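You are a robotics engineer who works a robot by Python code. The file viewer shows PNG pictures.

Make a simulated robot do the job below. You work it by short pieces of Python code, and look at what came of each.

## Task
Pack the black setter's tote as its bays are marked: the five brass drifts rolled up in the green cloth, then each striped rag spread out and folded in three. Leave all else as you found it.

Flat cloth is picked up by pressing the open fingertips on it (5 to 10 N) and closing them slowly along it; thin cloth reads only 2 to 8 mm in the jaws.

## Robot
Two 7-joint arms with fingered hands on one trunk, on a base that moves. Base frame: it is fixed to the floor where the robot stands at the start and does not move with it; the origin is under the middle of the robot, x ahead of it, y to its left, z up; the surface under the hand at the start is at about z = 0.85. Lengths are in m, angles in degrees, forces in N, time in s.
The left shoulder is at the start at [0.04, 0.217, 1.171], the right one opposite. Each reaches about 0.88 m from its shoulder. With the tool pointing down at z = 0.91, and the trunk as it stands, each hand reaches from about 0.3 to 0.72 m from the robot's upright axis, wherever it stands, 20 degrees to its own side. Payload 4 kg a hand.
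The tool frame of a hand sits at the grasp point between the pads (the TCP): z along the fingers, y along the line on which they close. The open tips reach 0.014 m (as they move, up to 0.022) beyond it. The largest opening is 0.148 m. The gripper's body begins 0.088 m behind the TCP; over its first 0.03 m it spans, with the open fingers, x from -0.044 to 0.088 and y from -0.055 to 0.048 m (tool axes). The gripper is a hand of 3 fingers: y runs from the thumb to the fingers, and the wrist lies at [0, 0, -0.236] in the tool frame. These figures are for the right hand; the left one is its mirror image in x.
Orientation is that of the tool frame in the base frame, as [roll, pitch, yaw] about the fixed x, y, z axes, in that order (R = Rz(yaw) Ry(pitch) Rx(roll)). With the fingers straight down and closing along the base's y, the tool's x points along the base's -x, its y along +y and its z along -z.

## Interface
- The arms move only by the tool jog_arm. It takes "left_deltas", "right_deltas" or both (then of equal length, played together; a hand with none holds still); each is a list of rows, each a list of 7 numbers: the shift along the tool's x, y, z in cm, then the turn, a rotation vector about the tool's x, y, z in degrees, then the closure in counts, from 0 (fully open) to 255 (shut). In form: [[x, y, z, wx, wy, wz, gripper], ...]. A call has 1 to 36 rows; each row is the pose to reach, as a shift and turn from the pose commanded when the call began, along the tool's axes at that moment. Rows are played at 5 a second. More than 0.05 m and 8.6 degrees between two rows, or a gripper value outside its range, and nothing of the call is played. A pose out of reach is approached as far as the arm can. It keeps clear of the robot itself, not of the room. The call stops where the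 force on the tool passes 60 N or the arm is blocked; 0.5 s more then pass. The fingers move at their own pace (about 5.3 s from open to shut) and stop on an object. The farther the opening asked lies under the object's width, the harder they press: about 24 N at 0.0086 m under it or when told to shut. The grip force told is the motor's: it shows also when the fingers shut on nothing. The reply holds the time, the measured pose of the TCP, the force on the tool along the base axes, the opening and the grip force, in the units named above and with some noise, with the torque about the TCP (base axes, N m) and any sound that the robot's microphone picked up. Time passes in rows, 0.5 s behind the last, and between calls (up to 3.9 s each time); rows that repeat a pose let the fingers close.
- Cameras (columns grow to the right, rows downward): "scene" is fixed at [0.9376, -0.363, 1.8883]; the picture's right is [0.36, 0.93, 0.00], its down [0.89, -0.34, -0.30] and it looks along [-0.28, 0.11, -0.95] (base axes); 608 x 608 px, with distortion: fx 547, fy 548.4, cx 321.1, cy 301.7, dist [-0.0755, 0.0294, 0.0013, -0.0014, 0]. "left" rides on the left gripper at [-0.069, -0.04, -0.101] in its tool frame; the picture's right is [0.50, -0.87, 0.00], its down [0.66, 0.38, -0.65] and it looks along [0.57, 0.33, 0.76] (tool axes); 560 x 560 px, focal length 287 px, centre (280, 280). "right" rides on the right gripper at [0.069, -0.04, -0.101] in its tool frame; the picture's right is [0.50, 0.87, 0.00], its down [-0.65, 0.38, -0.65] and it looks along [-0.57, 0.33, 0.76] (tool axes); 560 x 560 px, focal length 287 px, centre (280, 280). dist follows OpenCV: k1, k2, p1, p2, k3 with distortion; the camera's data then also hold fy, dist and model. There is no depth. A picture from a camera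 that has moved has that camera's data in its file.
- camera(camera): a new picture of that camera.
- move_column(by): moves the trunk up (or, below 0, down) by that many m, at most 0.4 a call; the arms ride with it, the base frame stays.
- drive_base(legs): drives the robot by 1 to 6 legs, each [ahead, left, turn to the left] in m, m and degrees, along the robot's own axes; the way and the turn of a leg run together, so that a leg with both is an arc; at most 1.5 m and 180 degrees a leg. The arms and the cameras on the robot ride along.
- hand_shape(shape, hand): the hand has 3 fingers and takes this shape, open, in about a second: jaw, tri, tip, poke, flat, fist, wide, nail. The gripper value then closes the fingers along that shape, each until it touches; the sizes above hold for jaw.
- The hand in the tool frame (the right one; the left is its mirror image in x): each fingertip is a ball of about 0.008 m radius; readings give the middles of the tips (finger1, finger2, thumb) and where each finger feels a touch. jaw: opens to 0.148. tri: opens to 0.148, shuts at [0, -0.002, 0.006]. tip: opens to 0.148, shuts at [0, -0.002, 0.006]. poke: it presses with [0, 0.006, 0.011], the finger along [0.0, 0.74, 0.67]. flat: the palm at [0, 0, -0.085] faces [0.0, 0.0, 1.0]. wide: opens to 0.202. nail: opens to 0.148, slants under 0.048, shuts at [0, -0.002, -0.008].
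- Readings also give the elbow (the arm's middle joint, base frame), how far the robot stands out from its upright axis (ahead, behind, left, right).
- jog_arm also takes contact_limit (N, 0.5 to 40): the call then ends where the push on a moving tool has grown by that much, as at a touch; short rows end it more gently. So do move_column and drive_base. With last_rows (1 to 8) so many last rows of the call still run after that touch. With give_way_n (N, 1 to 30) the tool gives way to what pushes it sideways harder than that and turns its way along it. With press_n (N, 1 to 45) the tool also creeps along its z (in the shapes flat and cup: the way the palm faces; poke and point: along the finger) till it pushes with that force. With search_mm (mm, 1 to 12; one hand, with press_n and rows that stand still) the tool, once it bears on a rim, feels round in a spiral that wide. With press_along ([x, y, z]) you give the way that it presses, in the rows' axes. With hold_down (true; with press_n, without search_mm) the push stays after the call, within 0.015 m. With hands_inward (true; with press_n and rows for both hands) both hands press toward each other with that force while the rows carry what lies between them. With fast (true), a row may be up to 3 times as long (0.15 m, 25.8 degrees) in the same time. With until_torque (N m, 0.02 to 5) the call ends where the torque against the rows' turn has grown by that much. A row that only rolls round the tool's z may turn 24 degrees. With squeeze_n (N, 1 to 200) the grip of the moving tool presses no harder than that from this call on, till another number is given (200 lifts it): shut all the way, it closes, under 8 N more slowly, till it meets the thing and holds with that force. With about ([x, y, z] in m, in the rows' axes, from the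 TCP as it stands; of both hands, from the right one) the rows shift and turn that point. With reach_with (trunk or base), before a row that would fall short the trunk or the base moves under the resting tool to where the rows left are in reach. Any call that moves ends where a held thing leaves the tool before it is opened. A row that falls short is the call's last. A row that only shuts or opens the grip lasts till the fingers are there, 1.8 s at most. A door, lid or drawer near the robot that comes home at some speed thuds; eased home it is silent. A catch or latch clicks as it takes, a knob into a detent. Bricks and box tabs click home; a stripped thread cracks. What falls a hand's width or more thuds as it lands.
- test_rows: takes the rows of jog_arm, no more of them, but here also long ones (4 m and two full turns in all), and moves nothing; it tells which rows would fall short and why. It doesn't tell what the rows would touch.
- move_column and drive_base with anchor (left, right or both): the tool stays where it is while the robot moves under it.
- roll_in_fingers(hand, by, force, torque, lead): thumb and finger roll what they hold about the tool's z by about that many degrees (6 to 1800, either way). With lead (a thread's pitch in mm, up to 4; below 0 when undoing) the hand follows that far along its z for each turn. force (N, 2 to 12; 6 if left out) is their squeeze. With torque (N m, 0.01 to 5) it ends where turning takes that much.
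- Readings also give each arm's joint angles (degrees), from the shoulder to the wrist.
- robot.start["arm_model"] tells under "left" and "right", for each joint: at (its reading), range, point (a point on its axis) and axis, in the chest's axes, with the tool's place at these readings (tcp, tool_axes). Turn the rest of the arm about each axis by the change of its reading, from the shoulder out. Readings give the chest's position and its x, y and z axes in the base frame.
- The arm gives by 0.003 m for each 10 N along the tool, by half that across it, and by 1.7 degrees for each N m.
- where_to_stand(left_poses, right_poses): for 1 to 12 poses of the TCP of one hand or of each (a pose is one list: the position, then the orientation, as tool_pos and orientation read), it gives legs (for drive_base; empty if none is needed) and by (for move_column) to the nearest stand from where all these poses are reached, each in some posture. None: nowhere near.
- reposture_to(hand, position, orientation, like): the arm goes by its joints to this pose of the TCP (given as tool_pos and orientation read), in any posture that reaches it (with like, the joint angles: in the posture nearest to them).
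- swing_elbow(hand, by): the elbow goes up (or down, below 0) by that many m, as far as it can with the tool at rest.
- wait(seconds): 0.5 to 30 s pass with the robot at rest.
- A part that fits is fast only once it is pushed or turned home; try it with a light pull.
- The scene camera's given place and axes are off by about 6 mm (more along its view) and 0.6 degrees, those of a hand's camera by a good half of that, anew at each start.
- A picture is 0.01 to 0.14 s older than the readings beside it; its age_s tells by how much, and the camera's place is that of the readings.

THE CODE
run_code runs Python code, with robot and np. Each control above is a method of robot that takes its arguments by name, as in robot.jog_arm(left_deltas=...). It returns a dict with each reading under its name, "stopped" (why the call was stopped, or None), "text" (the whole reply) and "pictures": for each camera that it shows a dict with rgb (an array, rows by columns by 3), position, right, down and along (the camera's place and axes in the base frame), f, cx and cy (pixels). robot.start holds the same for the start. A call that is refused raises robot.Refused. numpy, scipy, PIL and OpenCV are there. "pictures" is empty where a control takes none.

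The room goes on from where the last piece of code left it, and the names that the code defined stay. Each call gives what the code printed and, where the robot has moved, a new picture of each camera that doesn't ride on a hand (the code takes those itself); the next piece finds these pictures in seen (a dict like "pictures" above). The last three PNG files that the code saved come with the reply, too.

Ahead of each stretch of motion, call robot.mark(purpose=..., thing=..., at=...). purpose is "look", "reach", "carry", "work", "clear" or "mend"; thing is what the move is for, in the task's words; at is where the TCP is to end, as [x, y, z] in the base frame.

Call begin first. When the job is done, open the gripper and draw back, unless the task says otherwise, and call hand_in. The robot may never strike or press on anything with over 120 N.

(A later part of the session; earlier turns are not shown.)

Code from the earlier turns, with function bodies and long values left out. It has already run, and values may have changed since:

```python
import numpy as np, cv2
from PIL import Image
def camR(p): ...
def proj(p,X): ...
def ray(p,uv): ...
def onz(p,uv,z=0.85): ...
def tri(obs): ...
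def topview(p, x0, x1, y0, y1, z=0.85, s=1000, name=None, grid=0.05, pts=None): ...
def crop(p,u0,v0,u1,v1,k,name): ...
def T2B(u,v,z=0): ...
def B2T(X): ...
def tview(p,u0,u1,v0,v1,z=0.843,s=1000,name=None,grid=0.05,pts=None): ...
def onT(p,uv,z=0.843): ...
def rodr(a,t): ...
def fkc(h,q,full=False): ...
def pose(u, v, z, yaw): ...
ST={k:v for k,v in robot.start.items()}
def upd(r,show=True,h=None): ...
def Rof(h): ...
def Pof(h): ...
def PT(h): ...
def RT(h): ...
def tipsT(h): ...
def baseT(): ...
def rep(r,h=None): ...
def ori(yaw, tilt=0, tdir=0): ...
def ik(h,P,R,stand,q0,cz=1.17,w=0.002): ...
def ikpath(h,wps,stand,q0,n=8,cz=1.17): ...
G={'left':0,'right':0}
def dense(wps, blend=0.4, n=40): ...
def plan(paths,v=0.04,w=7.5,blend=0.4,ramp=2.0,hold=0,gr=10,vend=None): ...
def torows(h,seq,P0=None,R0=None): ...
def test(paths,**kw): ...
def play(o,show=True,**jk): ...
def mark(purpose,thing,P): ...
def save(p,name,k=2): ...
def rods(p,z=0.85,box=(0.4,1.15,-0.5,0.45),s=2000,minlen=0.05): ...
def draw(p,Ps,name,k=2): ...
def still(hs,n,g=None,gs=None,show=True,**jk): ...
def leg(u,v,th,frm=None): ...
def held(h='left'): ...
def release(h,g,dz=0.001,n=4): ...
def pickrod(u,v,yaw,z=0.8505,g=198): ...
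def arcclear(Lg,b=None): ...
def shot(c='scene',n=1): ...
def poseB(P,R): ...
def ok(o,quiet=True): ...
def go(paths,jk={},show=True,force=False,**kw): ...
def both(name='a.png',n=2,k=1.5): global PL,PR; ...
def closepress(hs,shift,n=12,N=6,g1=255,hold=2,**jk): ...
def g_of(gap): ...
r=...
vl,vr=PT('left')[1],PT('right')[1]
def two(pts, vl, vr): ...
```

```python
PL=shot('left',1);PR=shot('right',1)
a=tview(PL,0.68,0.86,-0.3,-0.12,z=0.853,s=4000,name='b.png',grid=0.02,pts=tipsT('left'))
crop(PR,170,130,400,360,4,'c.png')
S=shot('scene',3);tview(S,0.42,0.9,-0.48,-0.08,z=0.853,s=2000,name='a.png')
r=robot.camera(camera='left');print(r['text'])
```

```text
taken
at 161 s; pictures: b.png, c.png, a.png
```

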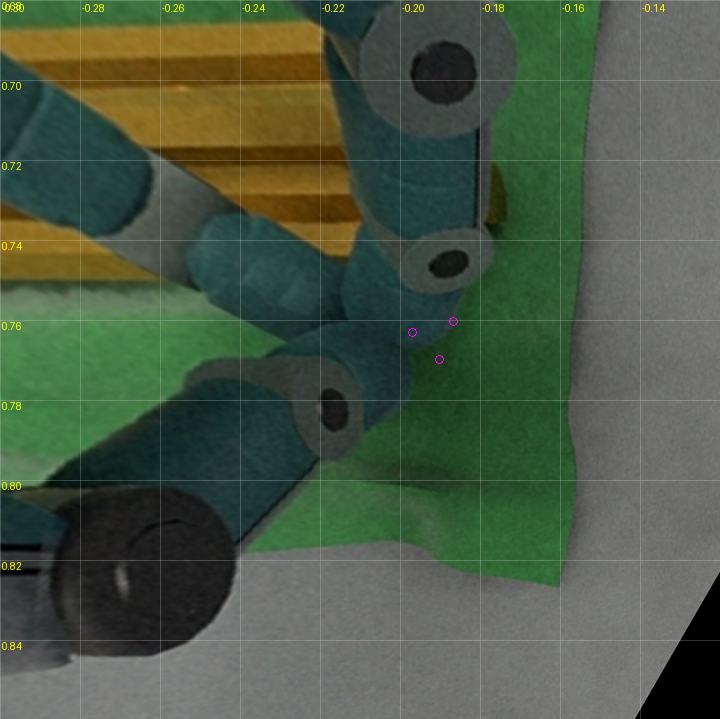

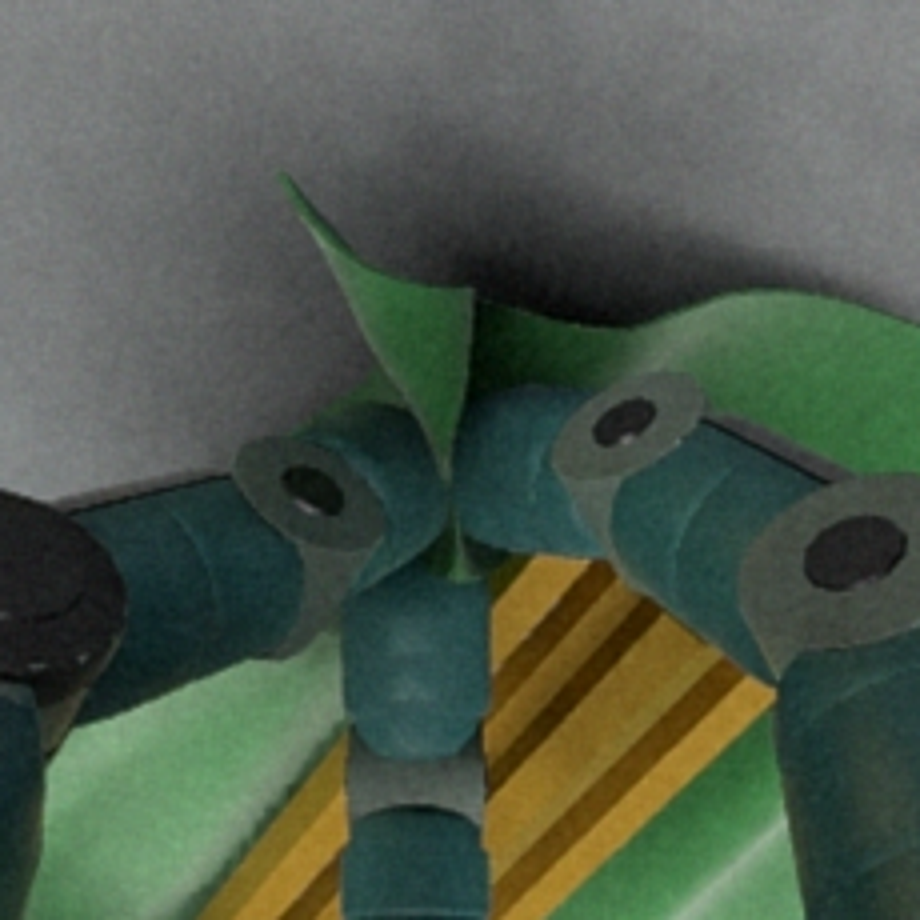

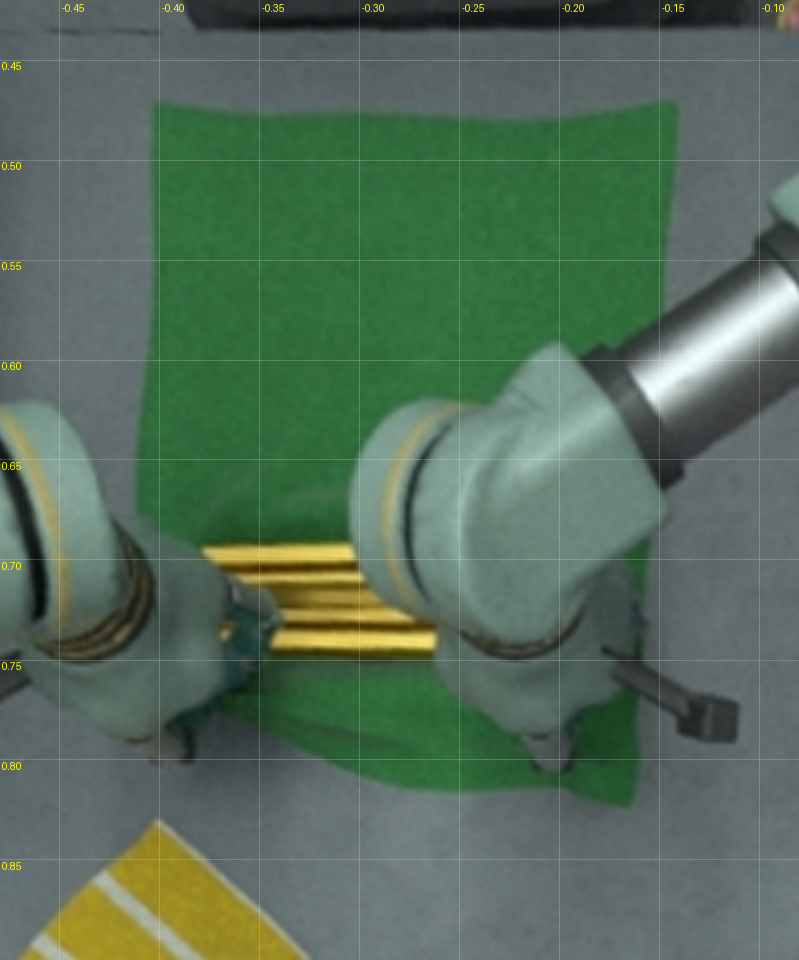

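```python
mark('mend','green cloth',(0.779,-0.196,0.866))
go({'left':[((0.779,-0.196,0.886),ori(180),172),((0.7795,-0.196,0.868),ori(180),172)]},v=0.008,ramp=1,gr=11,show=False,hold=1)
print(ST['left_finger_gap'],tipsT('left').round(3))
r=still('left',0,gs=[172]*4+[255]*3,press_n=9)
print(ST['left_fingertips'])
PL=shot('left',1);crop(PL,150,110,410,370,4,'c.png')
```

```text
0.0477 [[ 0.763 -0.169  0.862]
 [ 0.764 -0.225  0.862]
 [ 0.812 -0.196  0.863]]
t 168.0 stopped: None | base [ 0.185 -0.28   2.2  ] chest z 1.1685
  left P [ 0.7805 -0.1963  0.8651] z [ 0.01 -0.   -1.  ] yaw 179.9 F [0.7 0.2 7.3] gap 0.0053 grip 24.0 q [81.6, 12.7, -86.6, 66.5, -132.3, 106.2, 17.8]
   > left_mean force: [-0.85, -0.36, 8.11]
   > right_mean force: [0.01, 0.97, -0.31]
   > left joints allow a turn about the tool's z of: [190.0, -170.0]
[[-0.009, 0.0091, 0.0056], [0.0114, 0.0068, 0.0022], [-0.0002, -0.0016, 0.0053]]
at 168 s; pictures: scene, c.png
```

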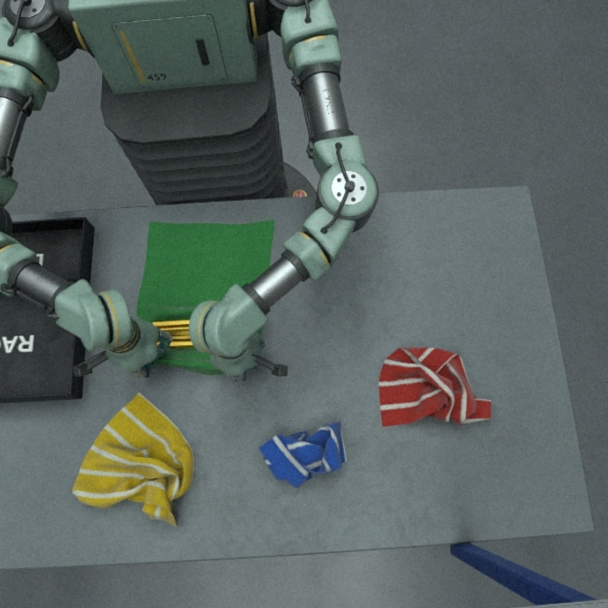

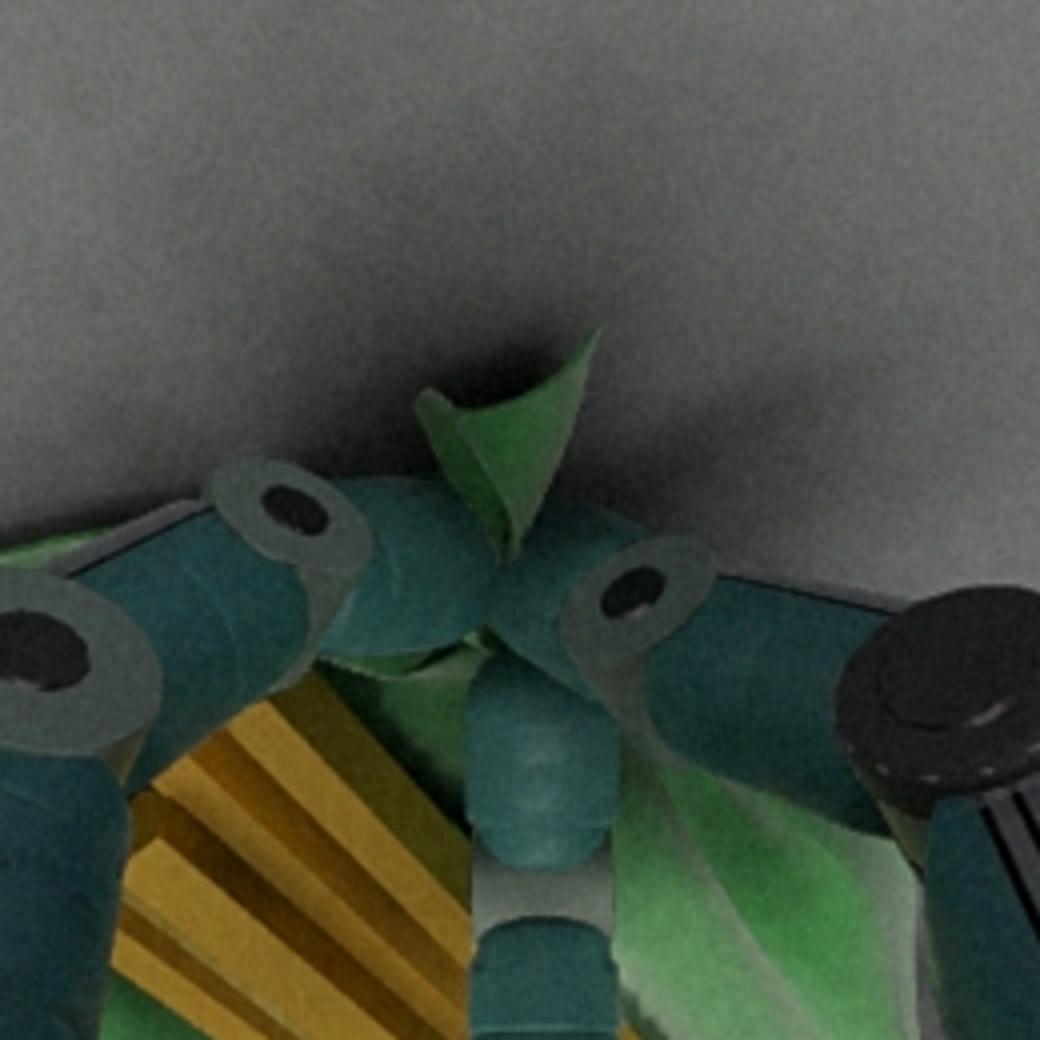

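```python
mark('work','green cloth',(0.68,-0.28,0.89))
go({'left':[((0.772,-0.195,0.889),ori(180),255),((0.745,-0.191,0.903),ori(180,5),255)],'right':[((0.768,-0.367,0.891),ori(180),255),((0.745,-0.369,0.903),ori(180,5),255)]},v=0.008,ramp=1.5)
both(n=1)
```

```text
t 171.1 stopped: None | base [ 0.185 -0.28   2.2  ] chest z 1.1684
  left P [ 0.7444 -0.1911  0.8979] z [ 0.08  0.   -1.  ] yaw 180.0 F [ 0.  -1.7 -0.3] gap 0.0049 grip 24.5 q [83.8, 19.4, -86.1, 85.6, -135.4, 108.6, 29.0]
  right P [ 0.7453 -0.3684  0.9029] z [ 0.09 -0.   -1.  ] yaw -180.0 F [ 0.2  1.5 -0.5] gap 0.0023 grip 24.3 q [83.3, 25.4, -84.7, 90.7, -136.7, 110.3, 31.1]
   > left joints allow a turn about the tool's z of: [210.0, -160.0]
   > right joints allow a turn about the tool's z of: [160.0, -210.0]
at 172 s; pictures: scene, a.png
```

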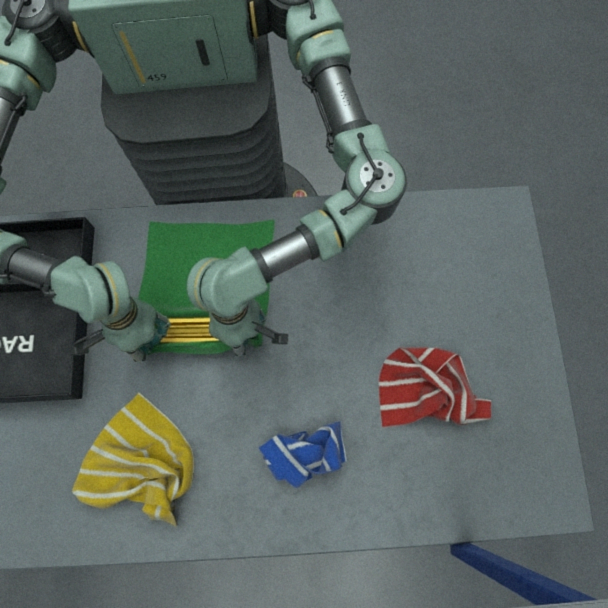

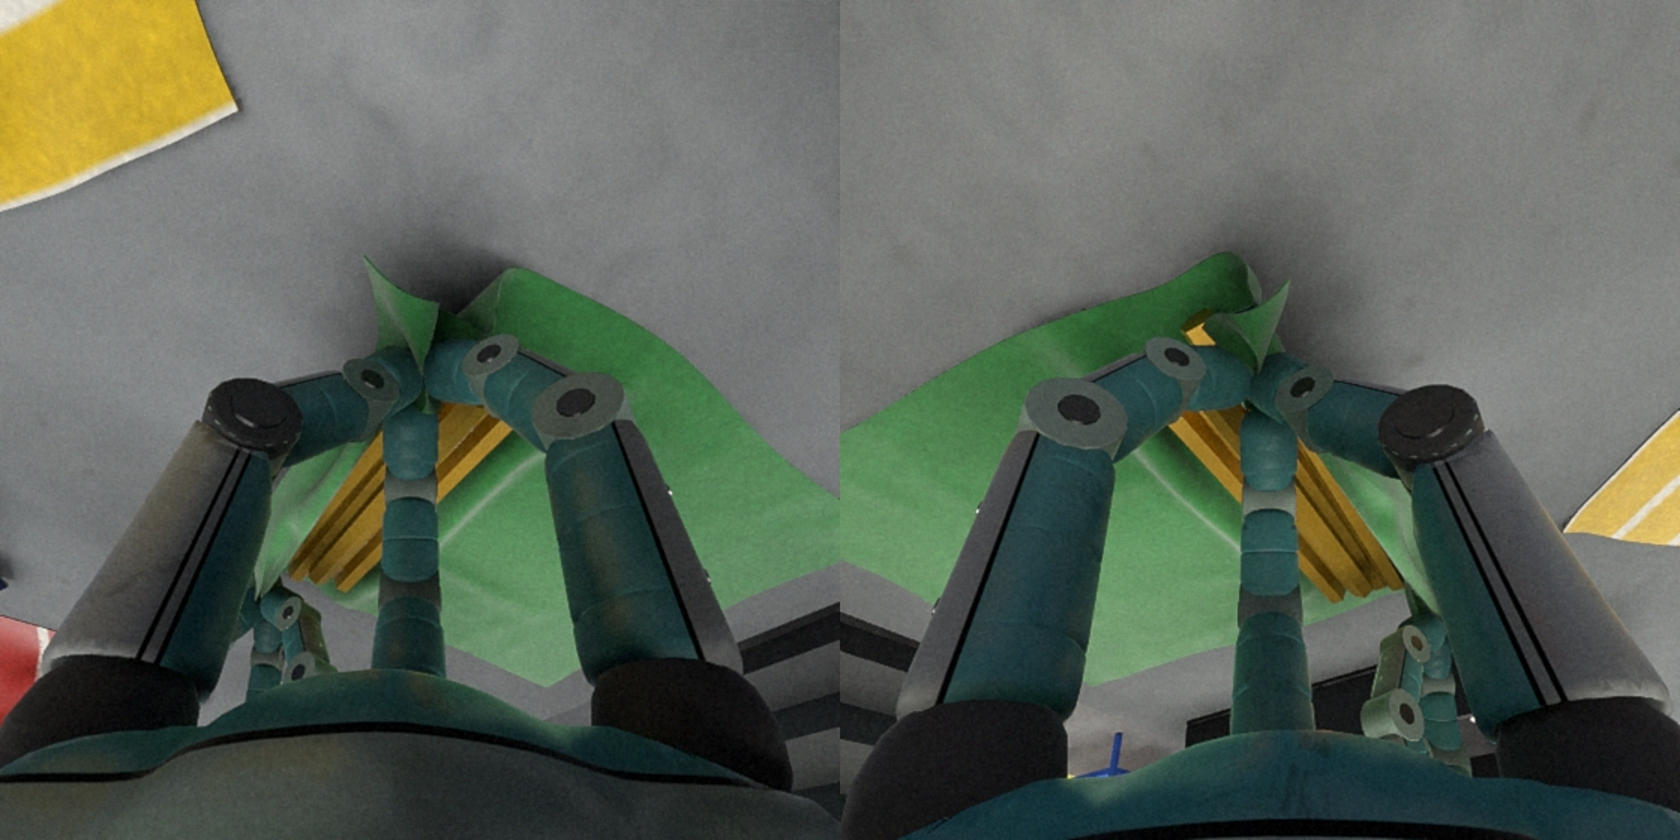

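```python
go(two([(0.71,0.905,15,255),(0.68,0.90,22,255)],-0.192,-0.368),v=0.008,ramp=1.5)
both(n=1)
S=shot('scene',2);tview(S,0.42,0.9,-0.48,-0.08,z=0.86,s=2000,name='b.png')
```

```text
t 178.5 stopped: None | base [ 0.185 -0.28   2.2  ] chest z 1.1695
  left P [ 0.6798 -0.1921  0.9002] z [ 0.37 -0.   -0.93] yaw -179.8 F [ 0.1 -1.  -0.4] gap 0.0048 grip 24.0 q [83.5, 26.4, -91.4, 117.7, -153.4, 107.3, 55.8]
  right P [ 0.6802 -0.3685  0.9004] z [ 0.37  0.01 -0.93] yaw -179.9 F [0.8 0.6 0.5] gap 0.0022 grip 24.2 q [82.9, 31.7, -90.9, 121.5, -154.9, 109.0, 57.1]
   > left joints allow a turn about the tool's z of: [270.0, -130.0]
   > right joints allow a turn about the tool's z of: [120.0, -280.0]
at 181 s; pictures: scene, a.png, b.png
```

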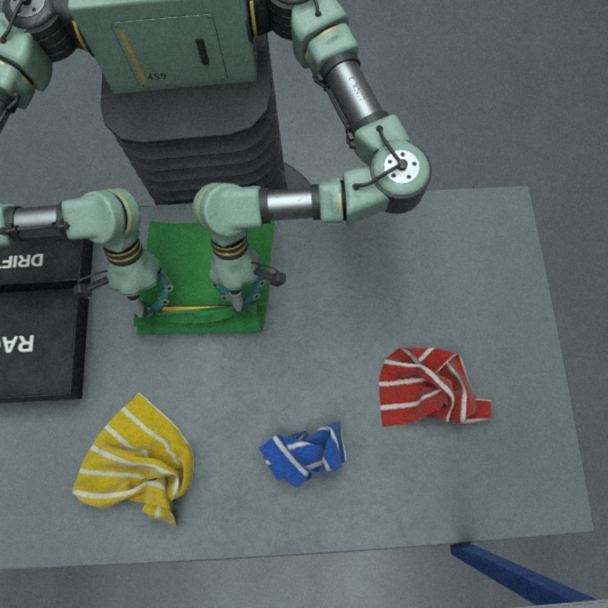

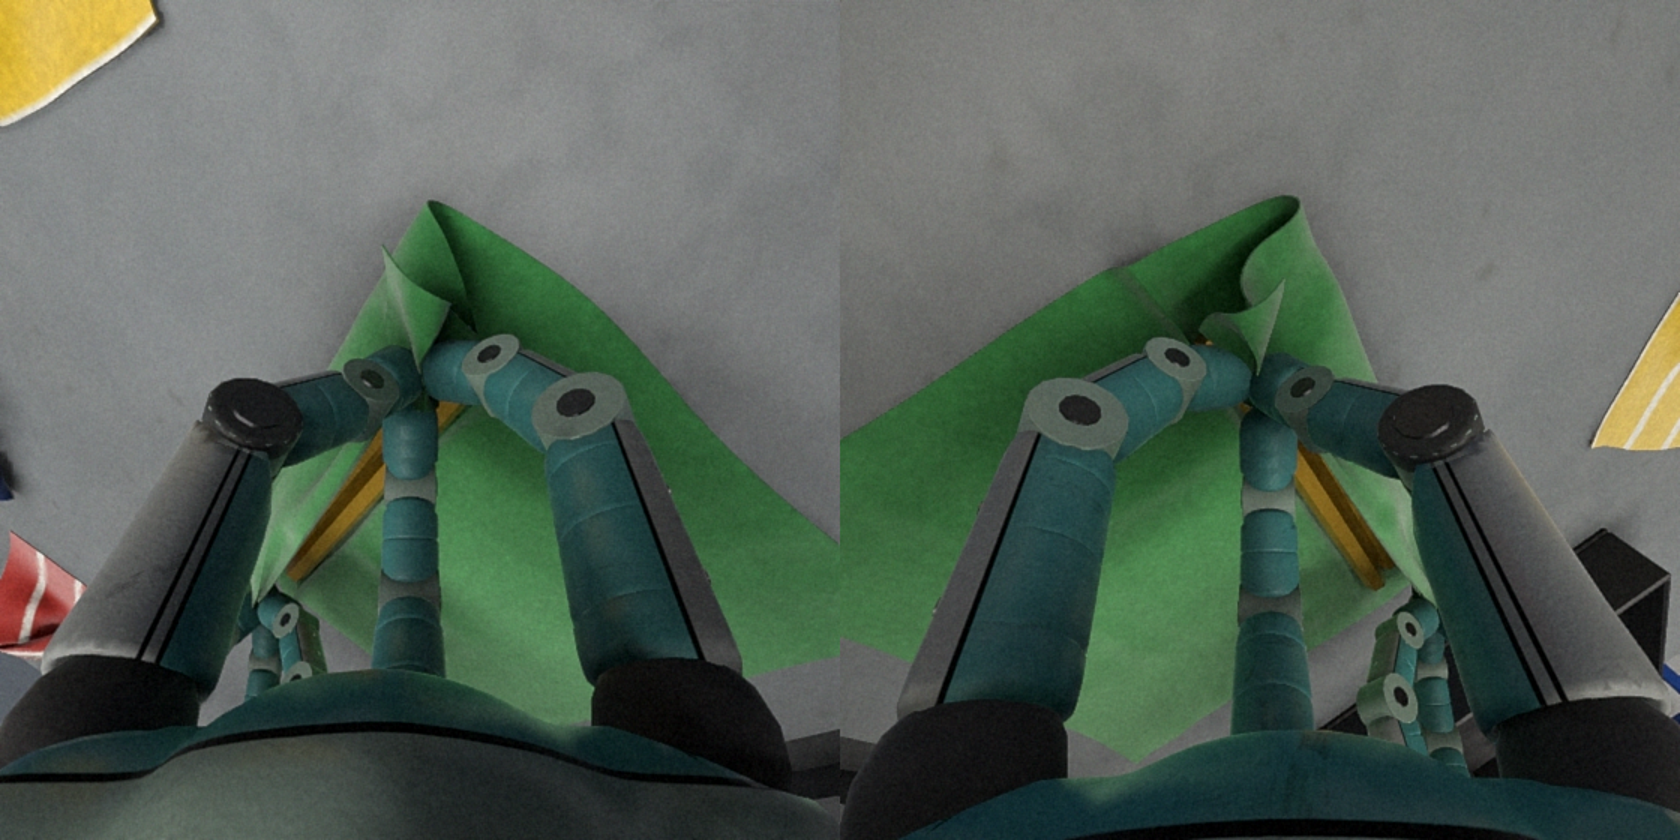

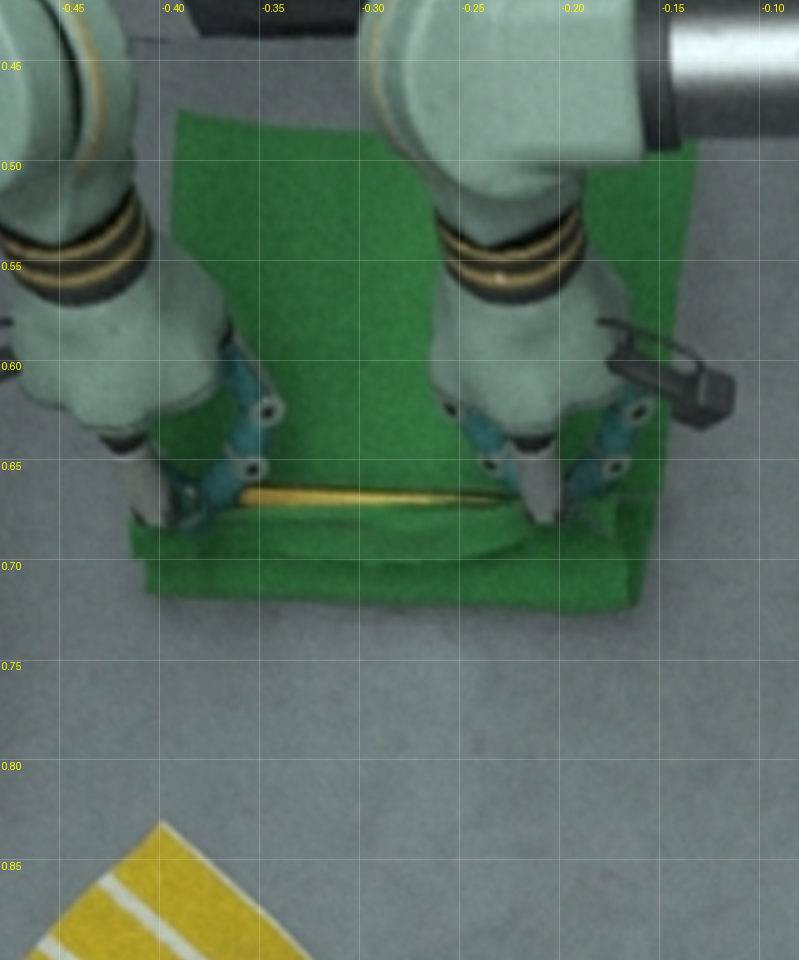

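```python
go(two([(0.65,0.897,20,255),(0.628,0.888,17,255),(0.617,0.875,15,255)],-0.192,-0.368),v=0.008,ramp=1.5)
both(n=1)
S=shot('scene',2);tview(S,0.42,0.9,-0.48,-0.08,z=0.86,s=2000,name='b.png')
```

```text
t 187.9 stopped: None | base [ 0.185 -0.28   2.2  ] chest z 1.1695
  left P [ 0.617  -0.1914  0.8751] z [ 0.26  0.   -0.96] yaw -180.0 F [-0.  -1.3 -0.3] gap 0.0048 grip 24.1 q [80.7, 26.5, -92.6, 124.7, -152.2, 111.1, 60.3]
  right P [ 0.617  -0.3678  0.8749] z [ 0.26 -0.   -0.97] yaw 179.8 F [0.7 0.8 2. ] gap 0.0022 grip 24.2 q [79.8, 31.3, -91.7, 127.9, -153.2, 112.8, 61.8]
   > left joints allow a turn about the tool's z of: [280.0, -120.0]
   > right joints allow a turn about the tool's z of: [120.0, -280.0]
at 188 s; pictures: scene, a.png, b.png
```

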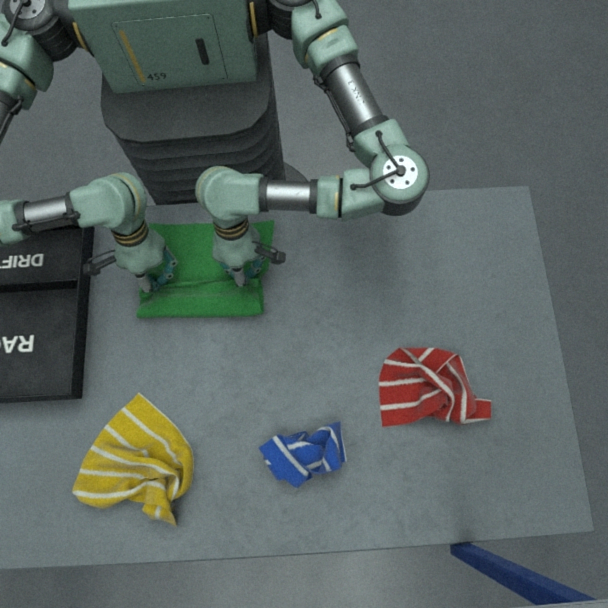

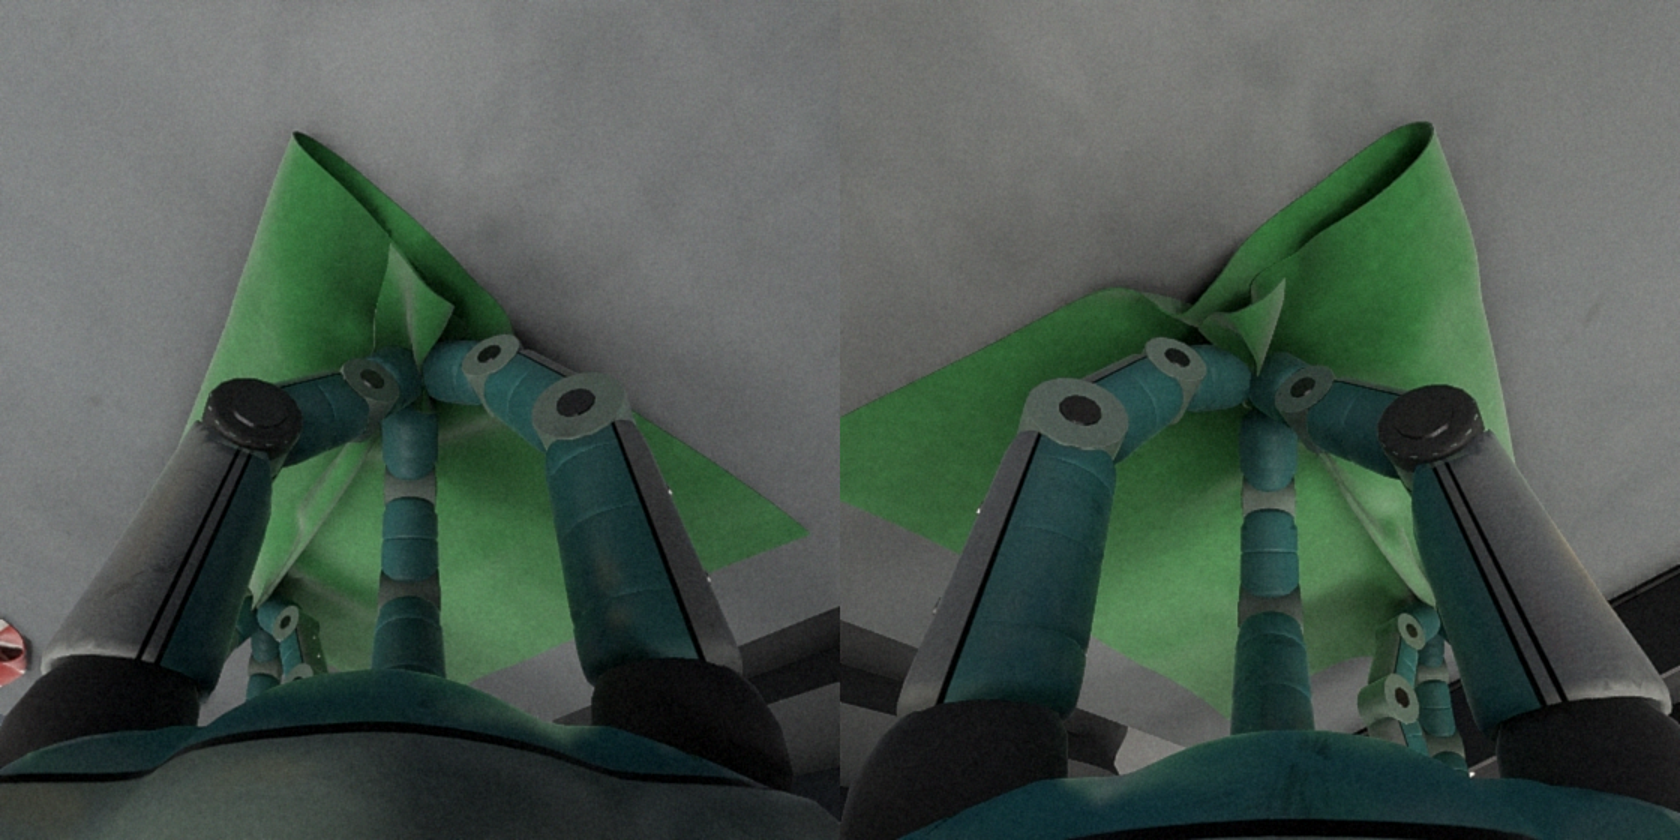

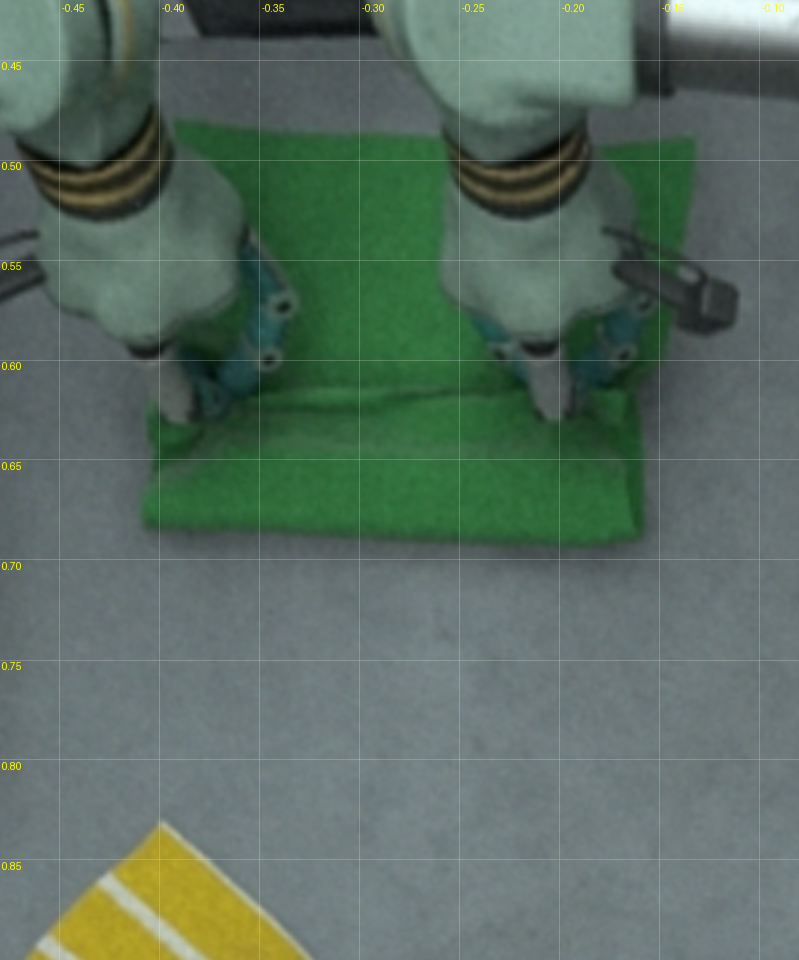

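```python
mark('clear','green cloth',(0.52,-0.28,0.92))
go(two([(0.606,0.877,14,205),(0.595,0.90,12,185),(0.52,0.915,0,165)],-0.192,-0.368),v=[0.004,0.012,0.025],gr=10,ramp=1.5)
both(n=1)
S=shot('scene',2);tview(S,0.42,0.9,-0.48,-0.08,z=0.86,s=2000,name='b.png')
```

```text
t 191.7 stopped: None | base [ 0.185 -0.28   2.2  ] chest z 1.1695
  left P [ 0.5202 -0.1928  0.9142] z [-0.  0. -1.] yaw -179.9 F [-0.4  0.2 -0.5] gap 0.0511 grip 0.1 q [81.5, 25.6, -84.4, 132.7, -135.1, 119.4, 64.0]
  right P [ 0.5207 -0.3695  0.9144] z [-0. -0. -1.] yaw 180.0 F [-0.3 -0.4  0.5] gap 0.0524 grip 0.0 q [80.4, 30.4, -83.0, 136.1, -135.7, 120.7, 65.7]
   > left joints allow a turn about the tool's z of: [260.0, -130.0]
   > right joints allow a turn about the tool's z of: [130.0, -260.0]
at 192 s; pictures: scene, a.png, b.png
```

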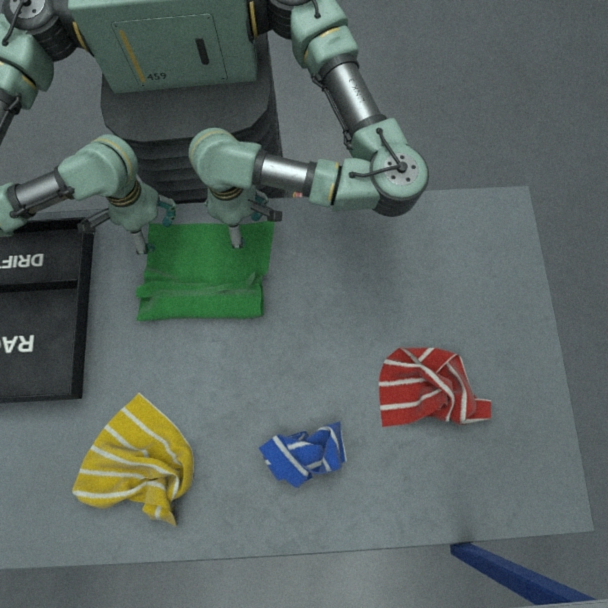

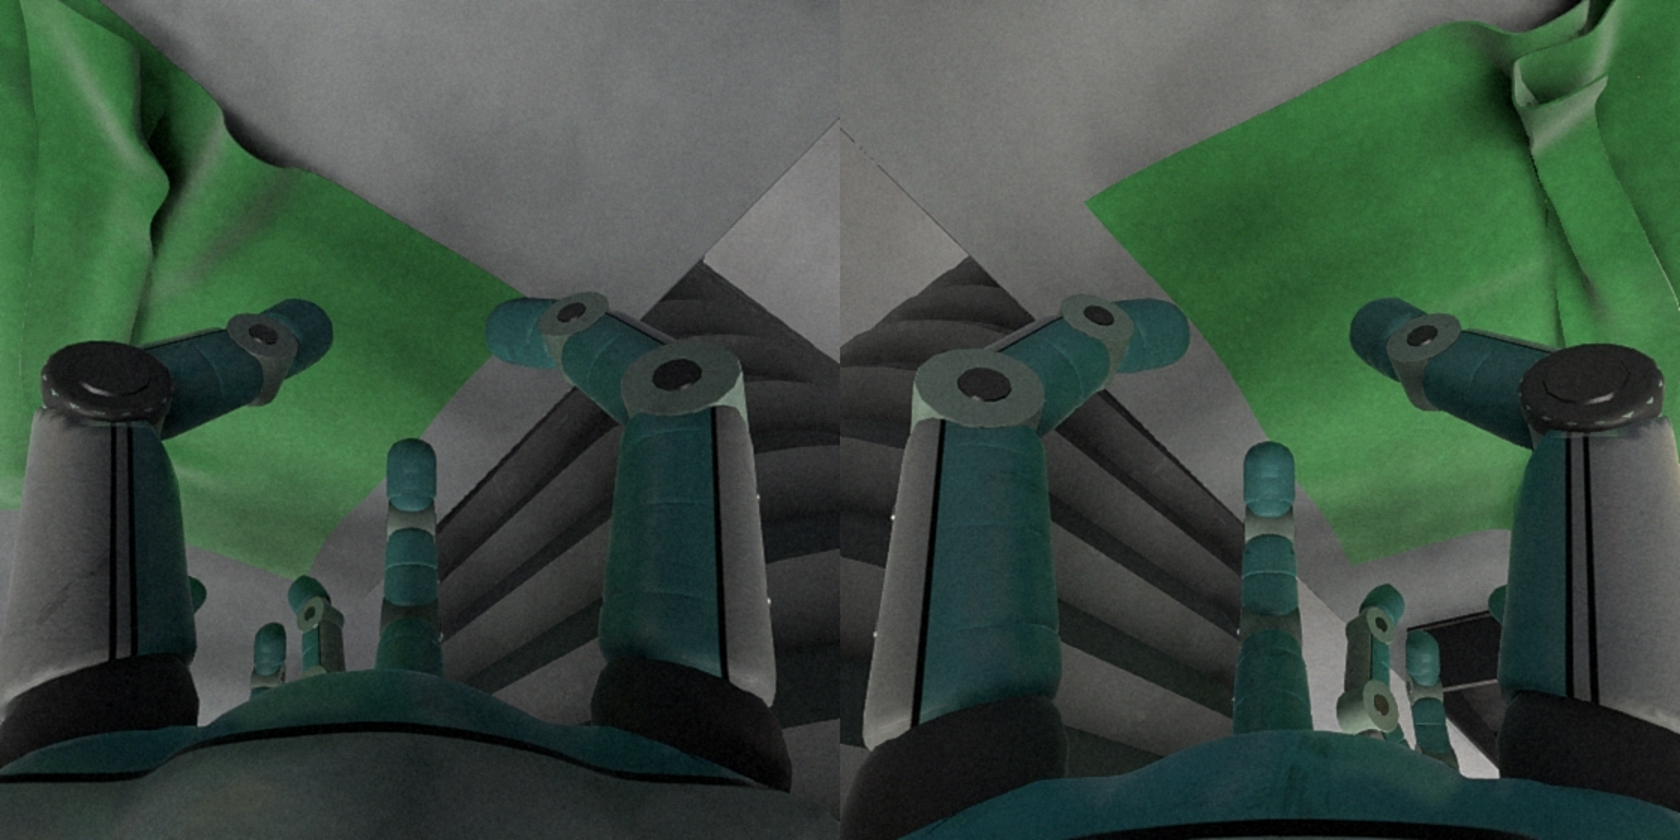

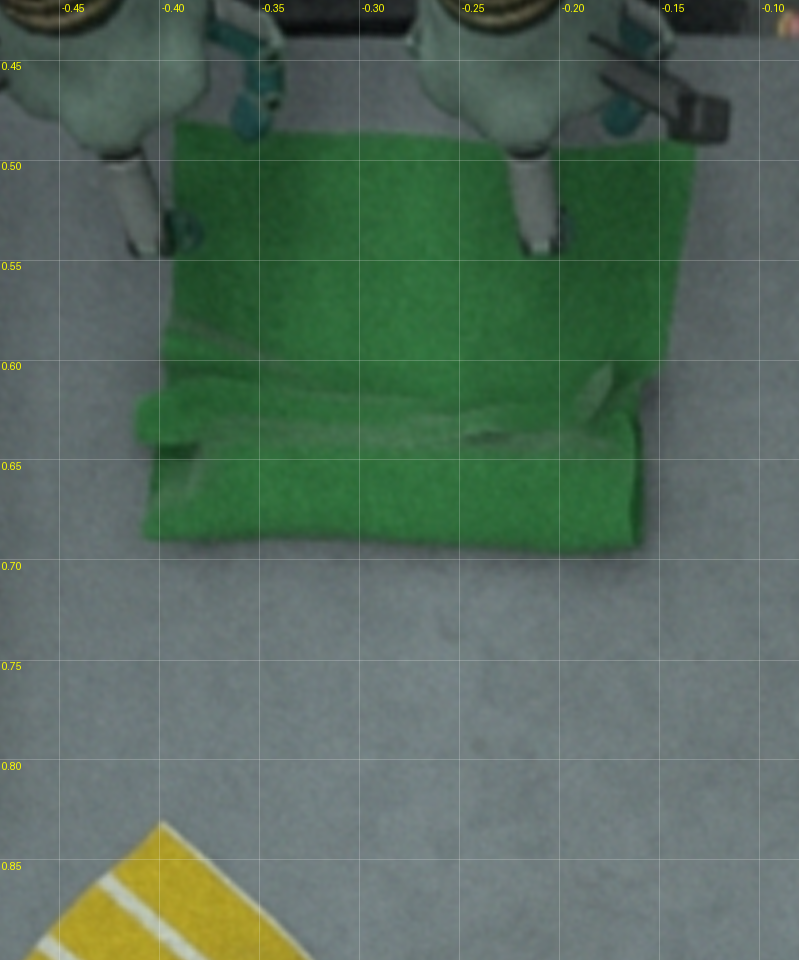

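```python
def sub(p,box,z,s=3000,pts=None,grid=0.02):
    tview(p,*box,z=z,s=s,name='/tmp/_t.png',grid=grid,pts=pts);return np.array(Image.open('/tmp/_t.png'))
def side(ims,name):
    H=max(i.shape[0] for i in ims);Image.fromarray(np.concatenate([np.pad(i,((0,H-i.shape[0]),(0,4),(0,0))) for i in ims],1)).save(name)
side([sub(PR,(0.42,0.7,-0.44,-0.24),0.853),sub(PL,(0.42,0.7,-0.3,-0.1),0.853)],'a.png')
```

```text
at 192 s; pictures: _t.png, a.png
```

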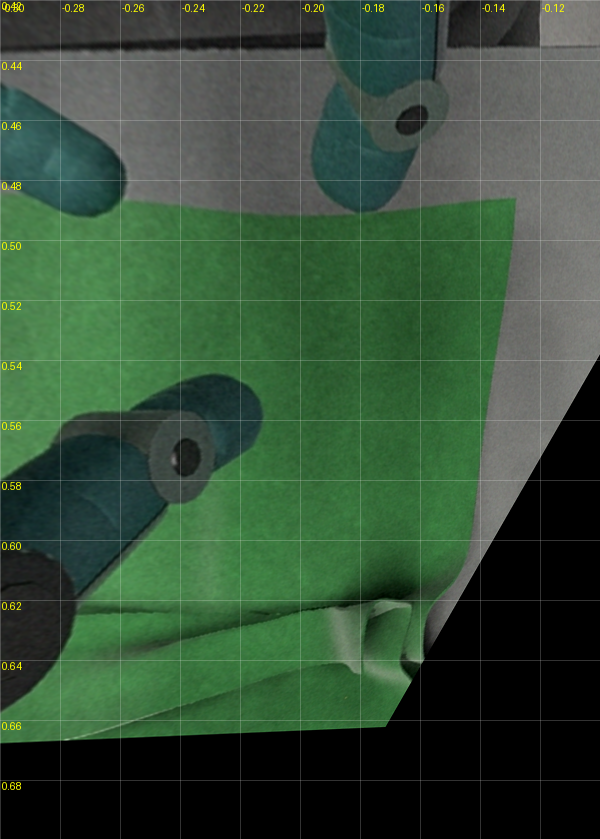

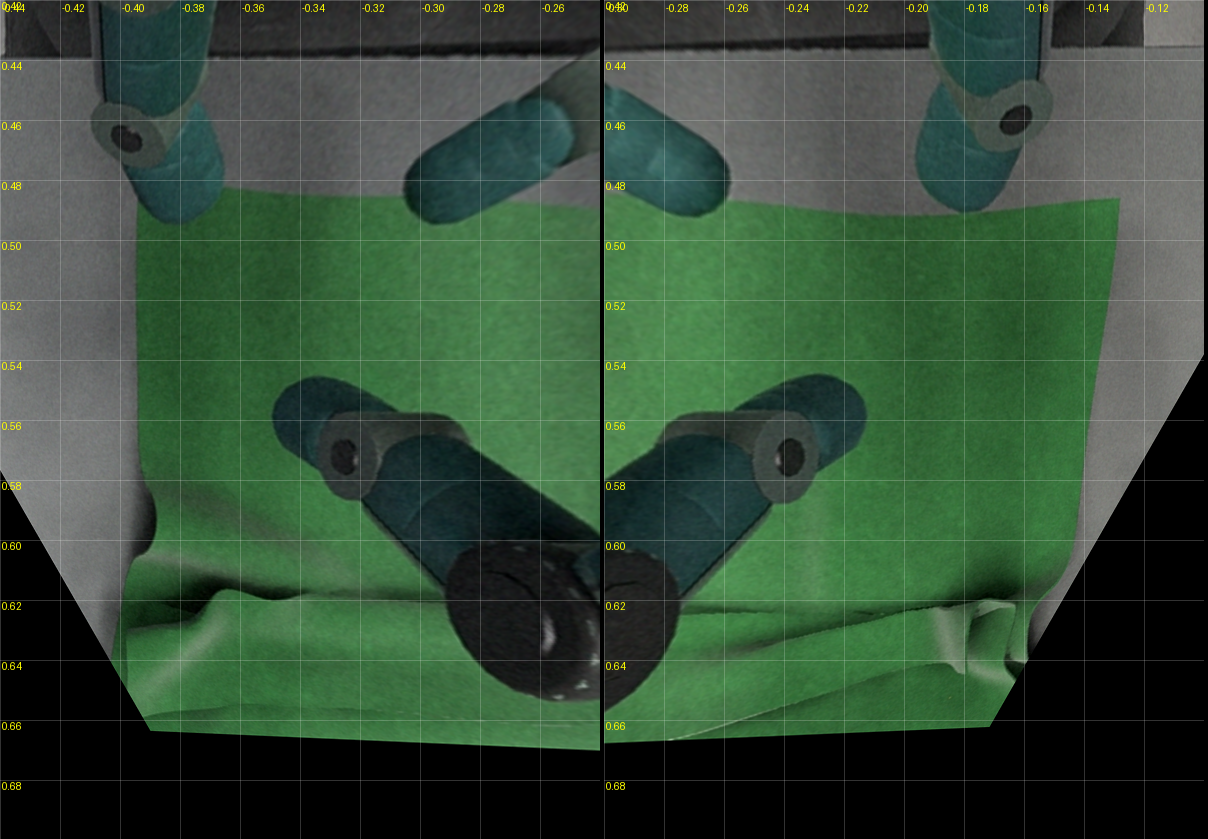

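```python
import os
def sub(p,box,z,s=3000,pts=None,grid=0.02):
    tview(p,*box,z=z,s=s,name='/tmp/_t.bmp',grid=grid,pts=pts);return np.array(Image.open('/tmp/_t.bmp'))
mark('reach','green cloth',(0.48,-0.17,0.866))
upd(robot.drive_base(legs=[leg(0.13,-0.281,0)]),show=False)
go({'left':[((0.480,-0.1695,0.895),ori(124),172),((0.480,-0.1695,0.872),ori(124),172)],'right':[((0.4735,-0.3537,0.895),ori(237),172),((0.4735,-0.3537,0.872),ori(237),172)]},v=[0.02,0.01])
both(n=1)
side([sub(PR,(0.42,0.6,-0.44,-0.24),0.853,pts=tipsT('right')),sub(PL,(0.42,0.6,-0.3,-0.1),0.853,pts=tipsT('left'))],'b.png')
```

```text
t 196.3 stopped: None | base [ 0.133 -0.277  0.1  ] chest z 1.1695
  left P [ 0.4789 -0.1688  0.873 ] z [-0.  0. -1.] yaw 123.9 F [-0.3  0.1  0.2] gap 0.048 grip 0.2 q [85.2, 32.6, -97.7, 132.7, -132.3, 103.1, 12.5]
  right P [ 0.4726 -0.3531  0.8727] z [-0.  0. -1.] yaw -122.9 F [0.2 0.2 0.8] gap 0.049 grip 0.0 q [84.4, 25.7, -96.7, 130.7, -132.8, 104.2, 15.7]
   > left joints allow a turn about the tool's z of: [210.0, -190.0]
   > right joints allow a turn about the tool's z of: [180.0, -210.0]
at 196 s; pictures: scene, a.png, b.png
```

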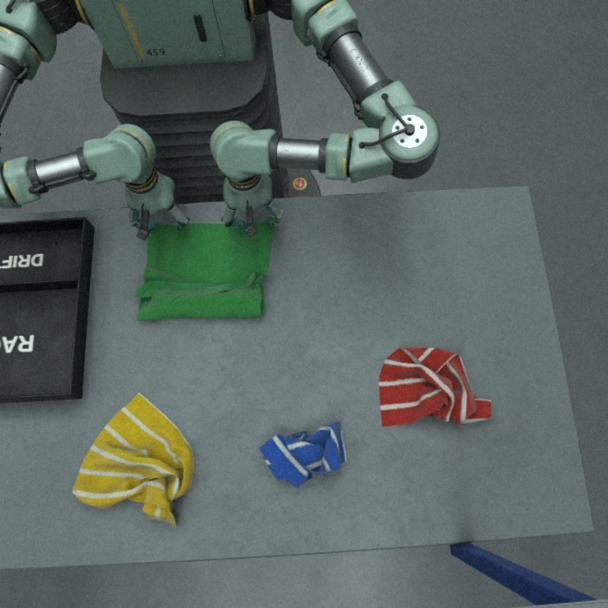

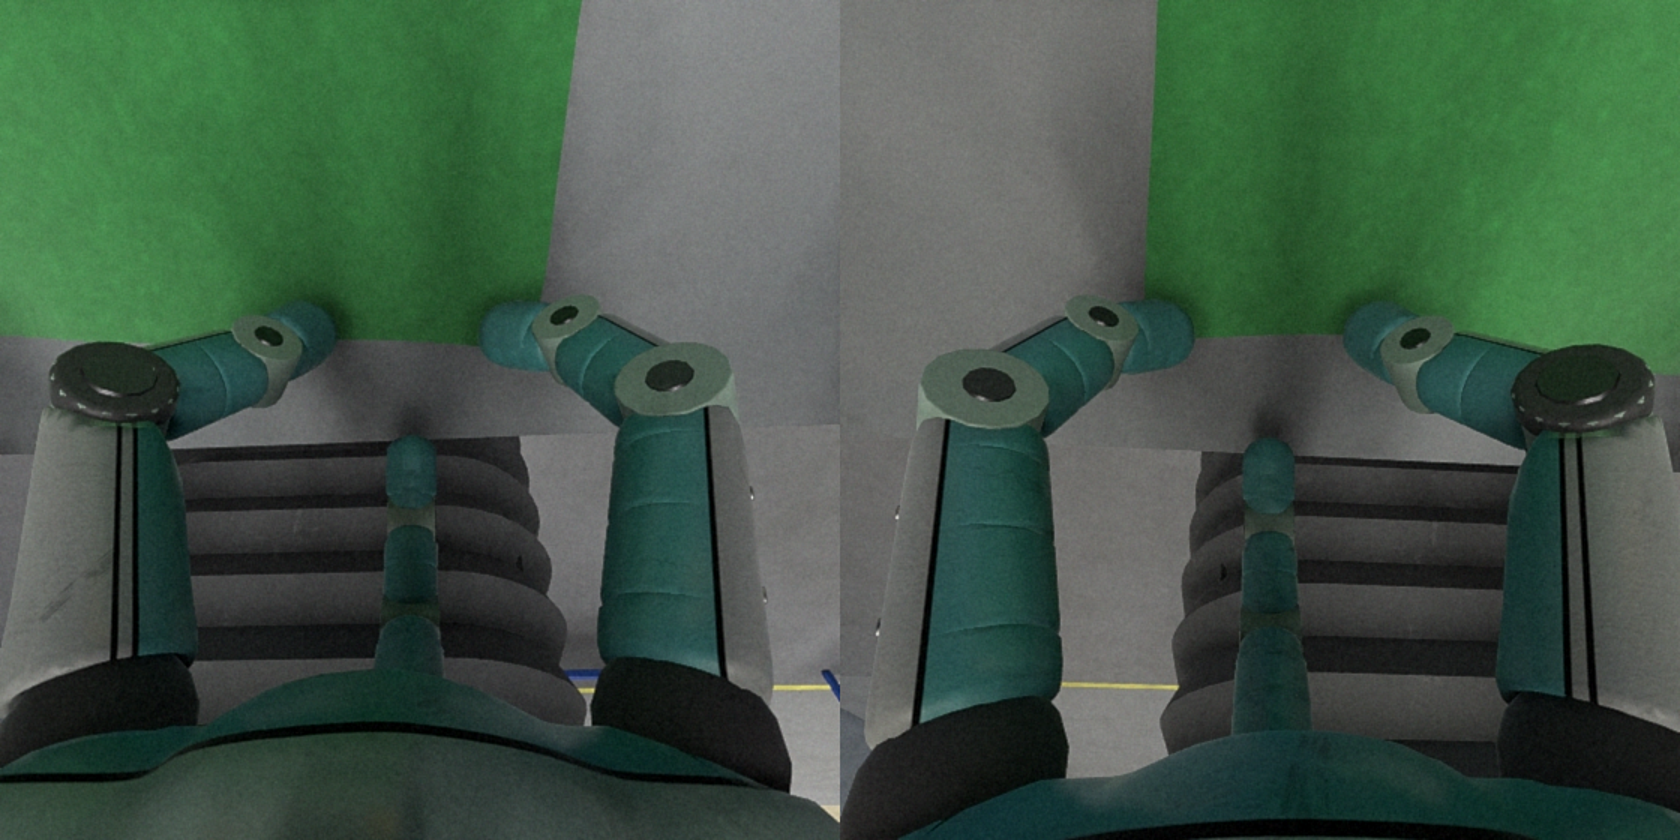

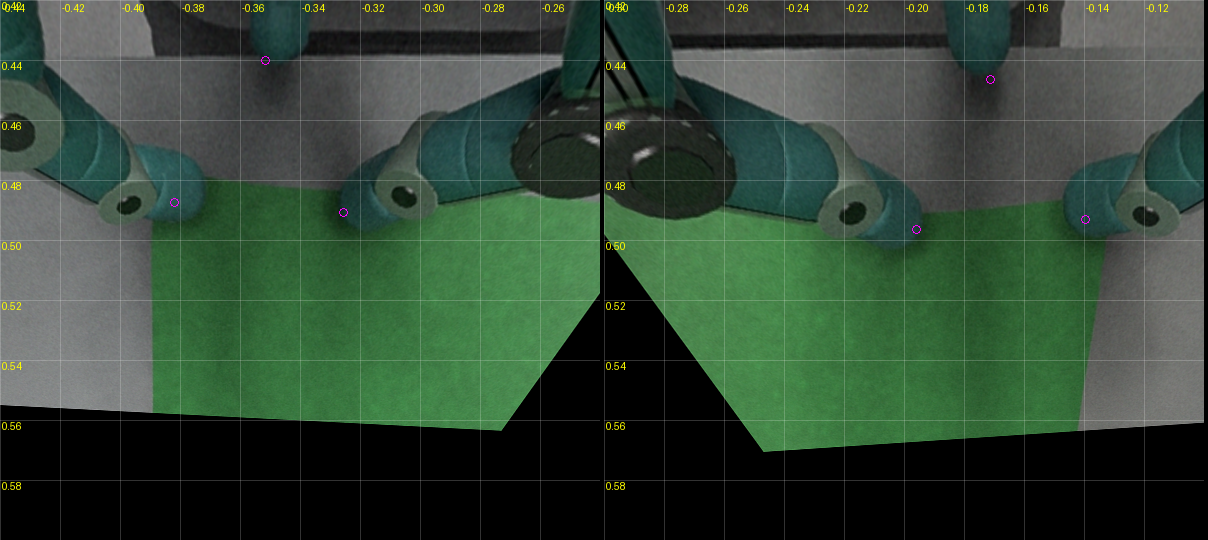

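```python
go({'left':[((0.482,-0.1705,0.8675),ori(124),172)],'right':[((0.4755,-0.3525,0.8675),ori(237),172)]},v=0.005,ramp=1,show=False)
def shutrows(shifts,pre=3,n=8,post=2):
    o={}
    for h,s in shifts.items():
        P=PT(h);R=RT(h);s=np.array(s,float)
        o[h]=[(P,R,G[h])]*pre+[(P+s*f,R,255) for f in list(np.arange(1,n+1)/n)+[1]*post]
    return o
o=shutrows({'left':(0.013,-0.013,0),'right':(0.013,0.013,0)})
if ok(o,quiet=False):
    r=play(o,press_n=9)
print(ST['left_fingertips'],ST['right_fingertips'])
both(n=1)
```

```text
13 rows; every row is in reach
t 200.5 stopped: None | base [ 0.133 -0.277  0.1  ] chest z 1.1694
  left P [ 0.4946 -0.1838  0.865 ] z [ 0. -0. -1.] yaw 124.2 F [-1.4 -1.1  6.6] gap 0.0105 grip 24.4 q [84.4, 30.3, -97.8, 128.1, -132.3, 102.0, 11.2]
  right P [ 0.4887 -0.3398  0.8638] z [ 0.01 -0.01 -1.  ] yaw -122.9 F [-0.2  0.7  6.2] gap 0.0117 grip 23.9 q [84.0, 23.2, -97.6, 125.9, -133.2, 103.4, 13.9]
   > left_mean force: [-2.0, 1.98, 9.44]
   > left_touch: [-, [0.0018, 0.0018, 0.0148], -]
   > right_mean force: [-2.46, -1.0, 10.1]
   > left joints allow a turn about the tool's z of: [210.0, -190.0]
   > right joints allow a turn about the tool's z of: [180.0, -210.0]
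[[-0.008, -0.001, 0.0049], [0.0048, -0.0009, 0.0072], [0.0006, -0.0157, 0.0034]] [[0.0074, -0.0015, 0.0056], [-0.0065, 0.0001, 0.0052], [-0.0007, -0.0144, 0.0033]]
at 201 s; pictures: scene, a.png
```

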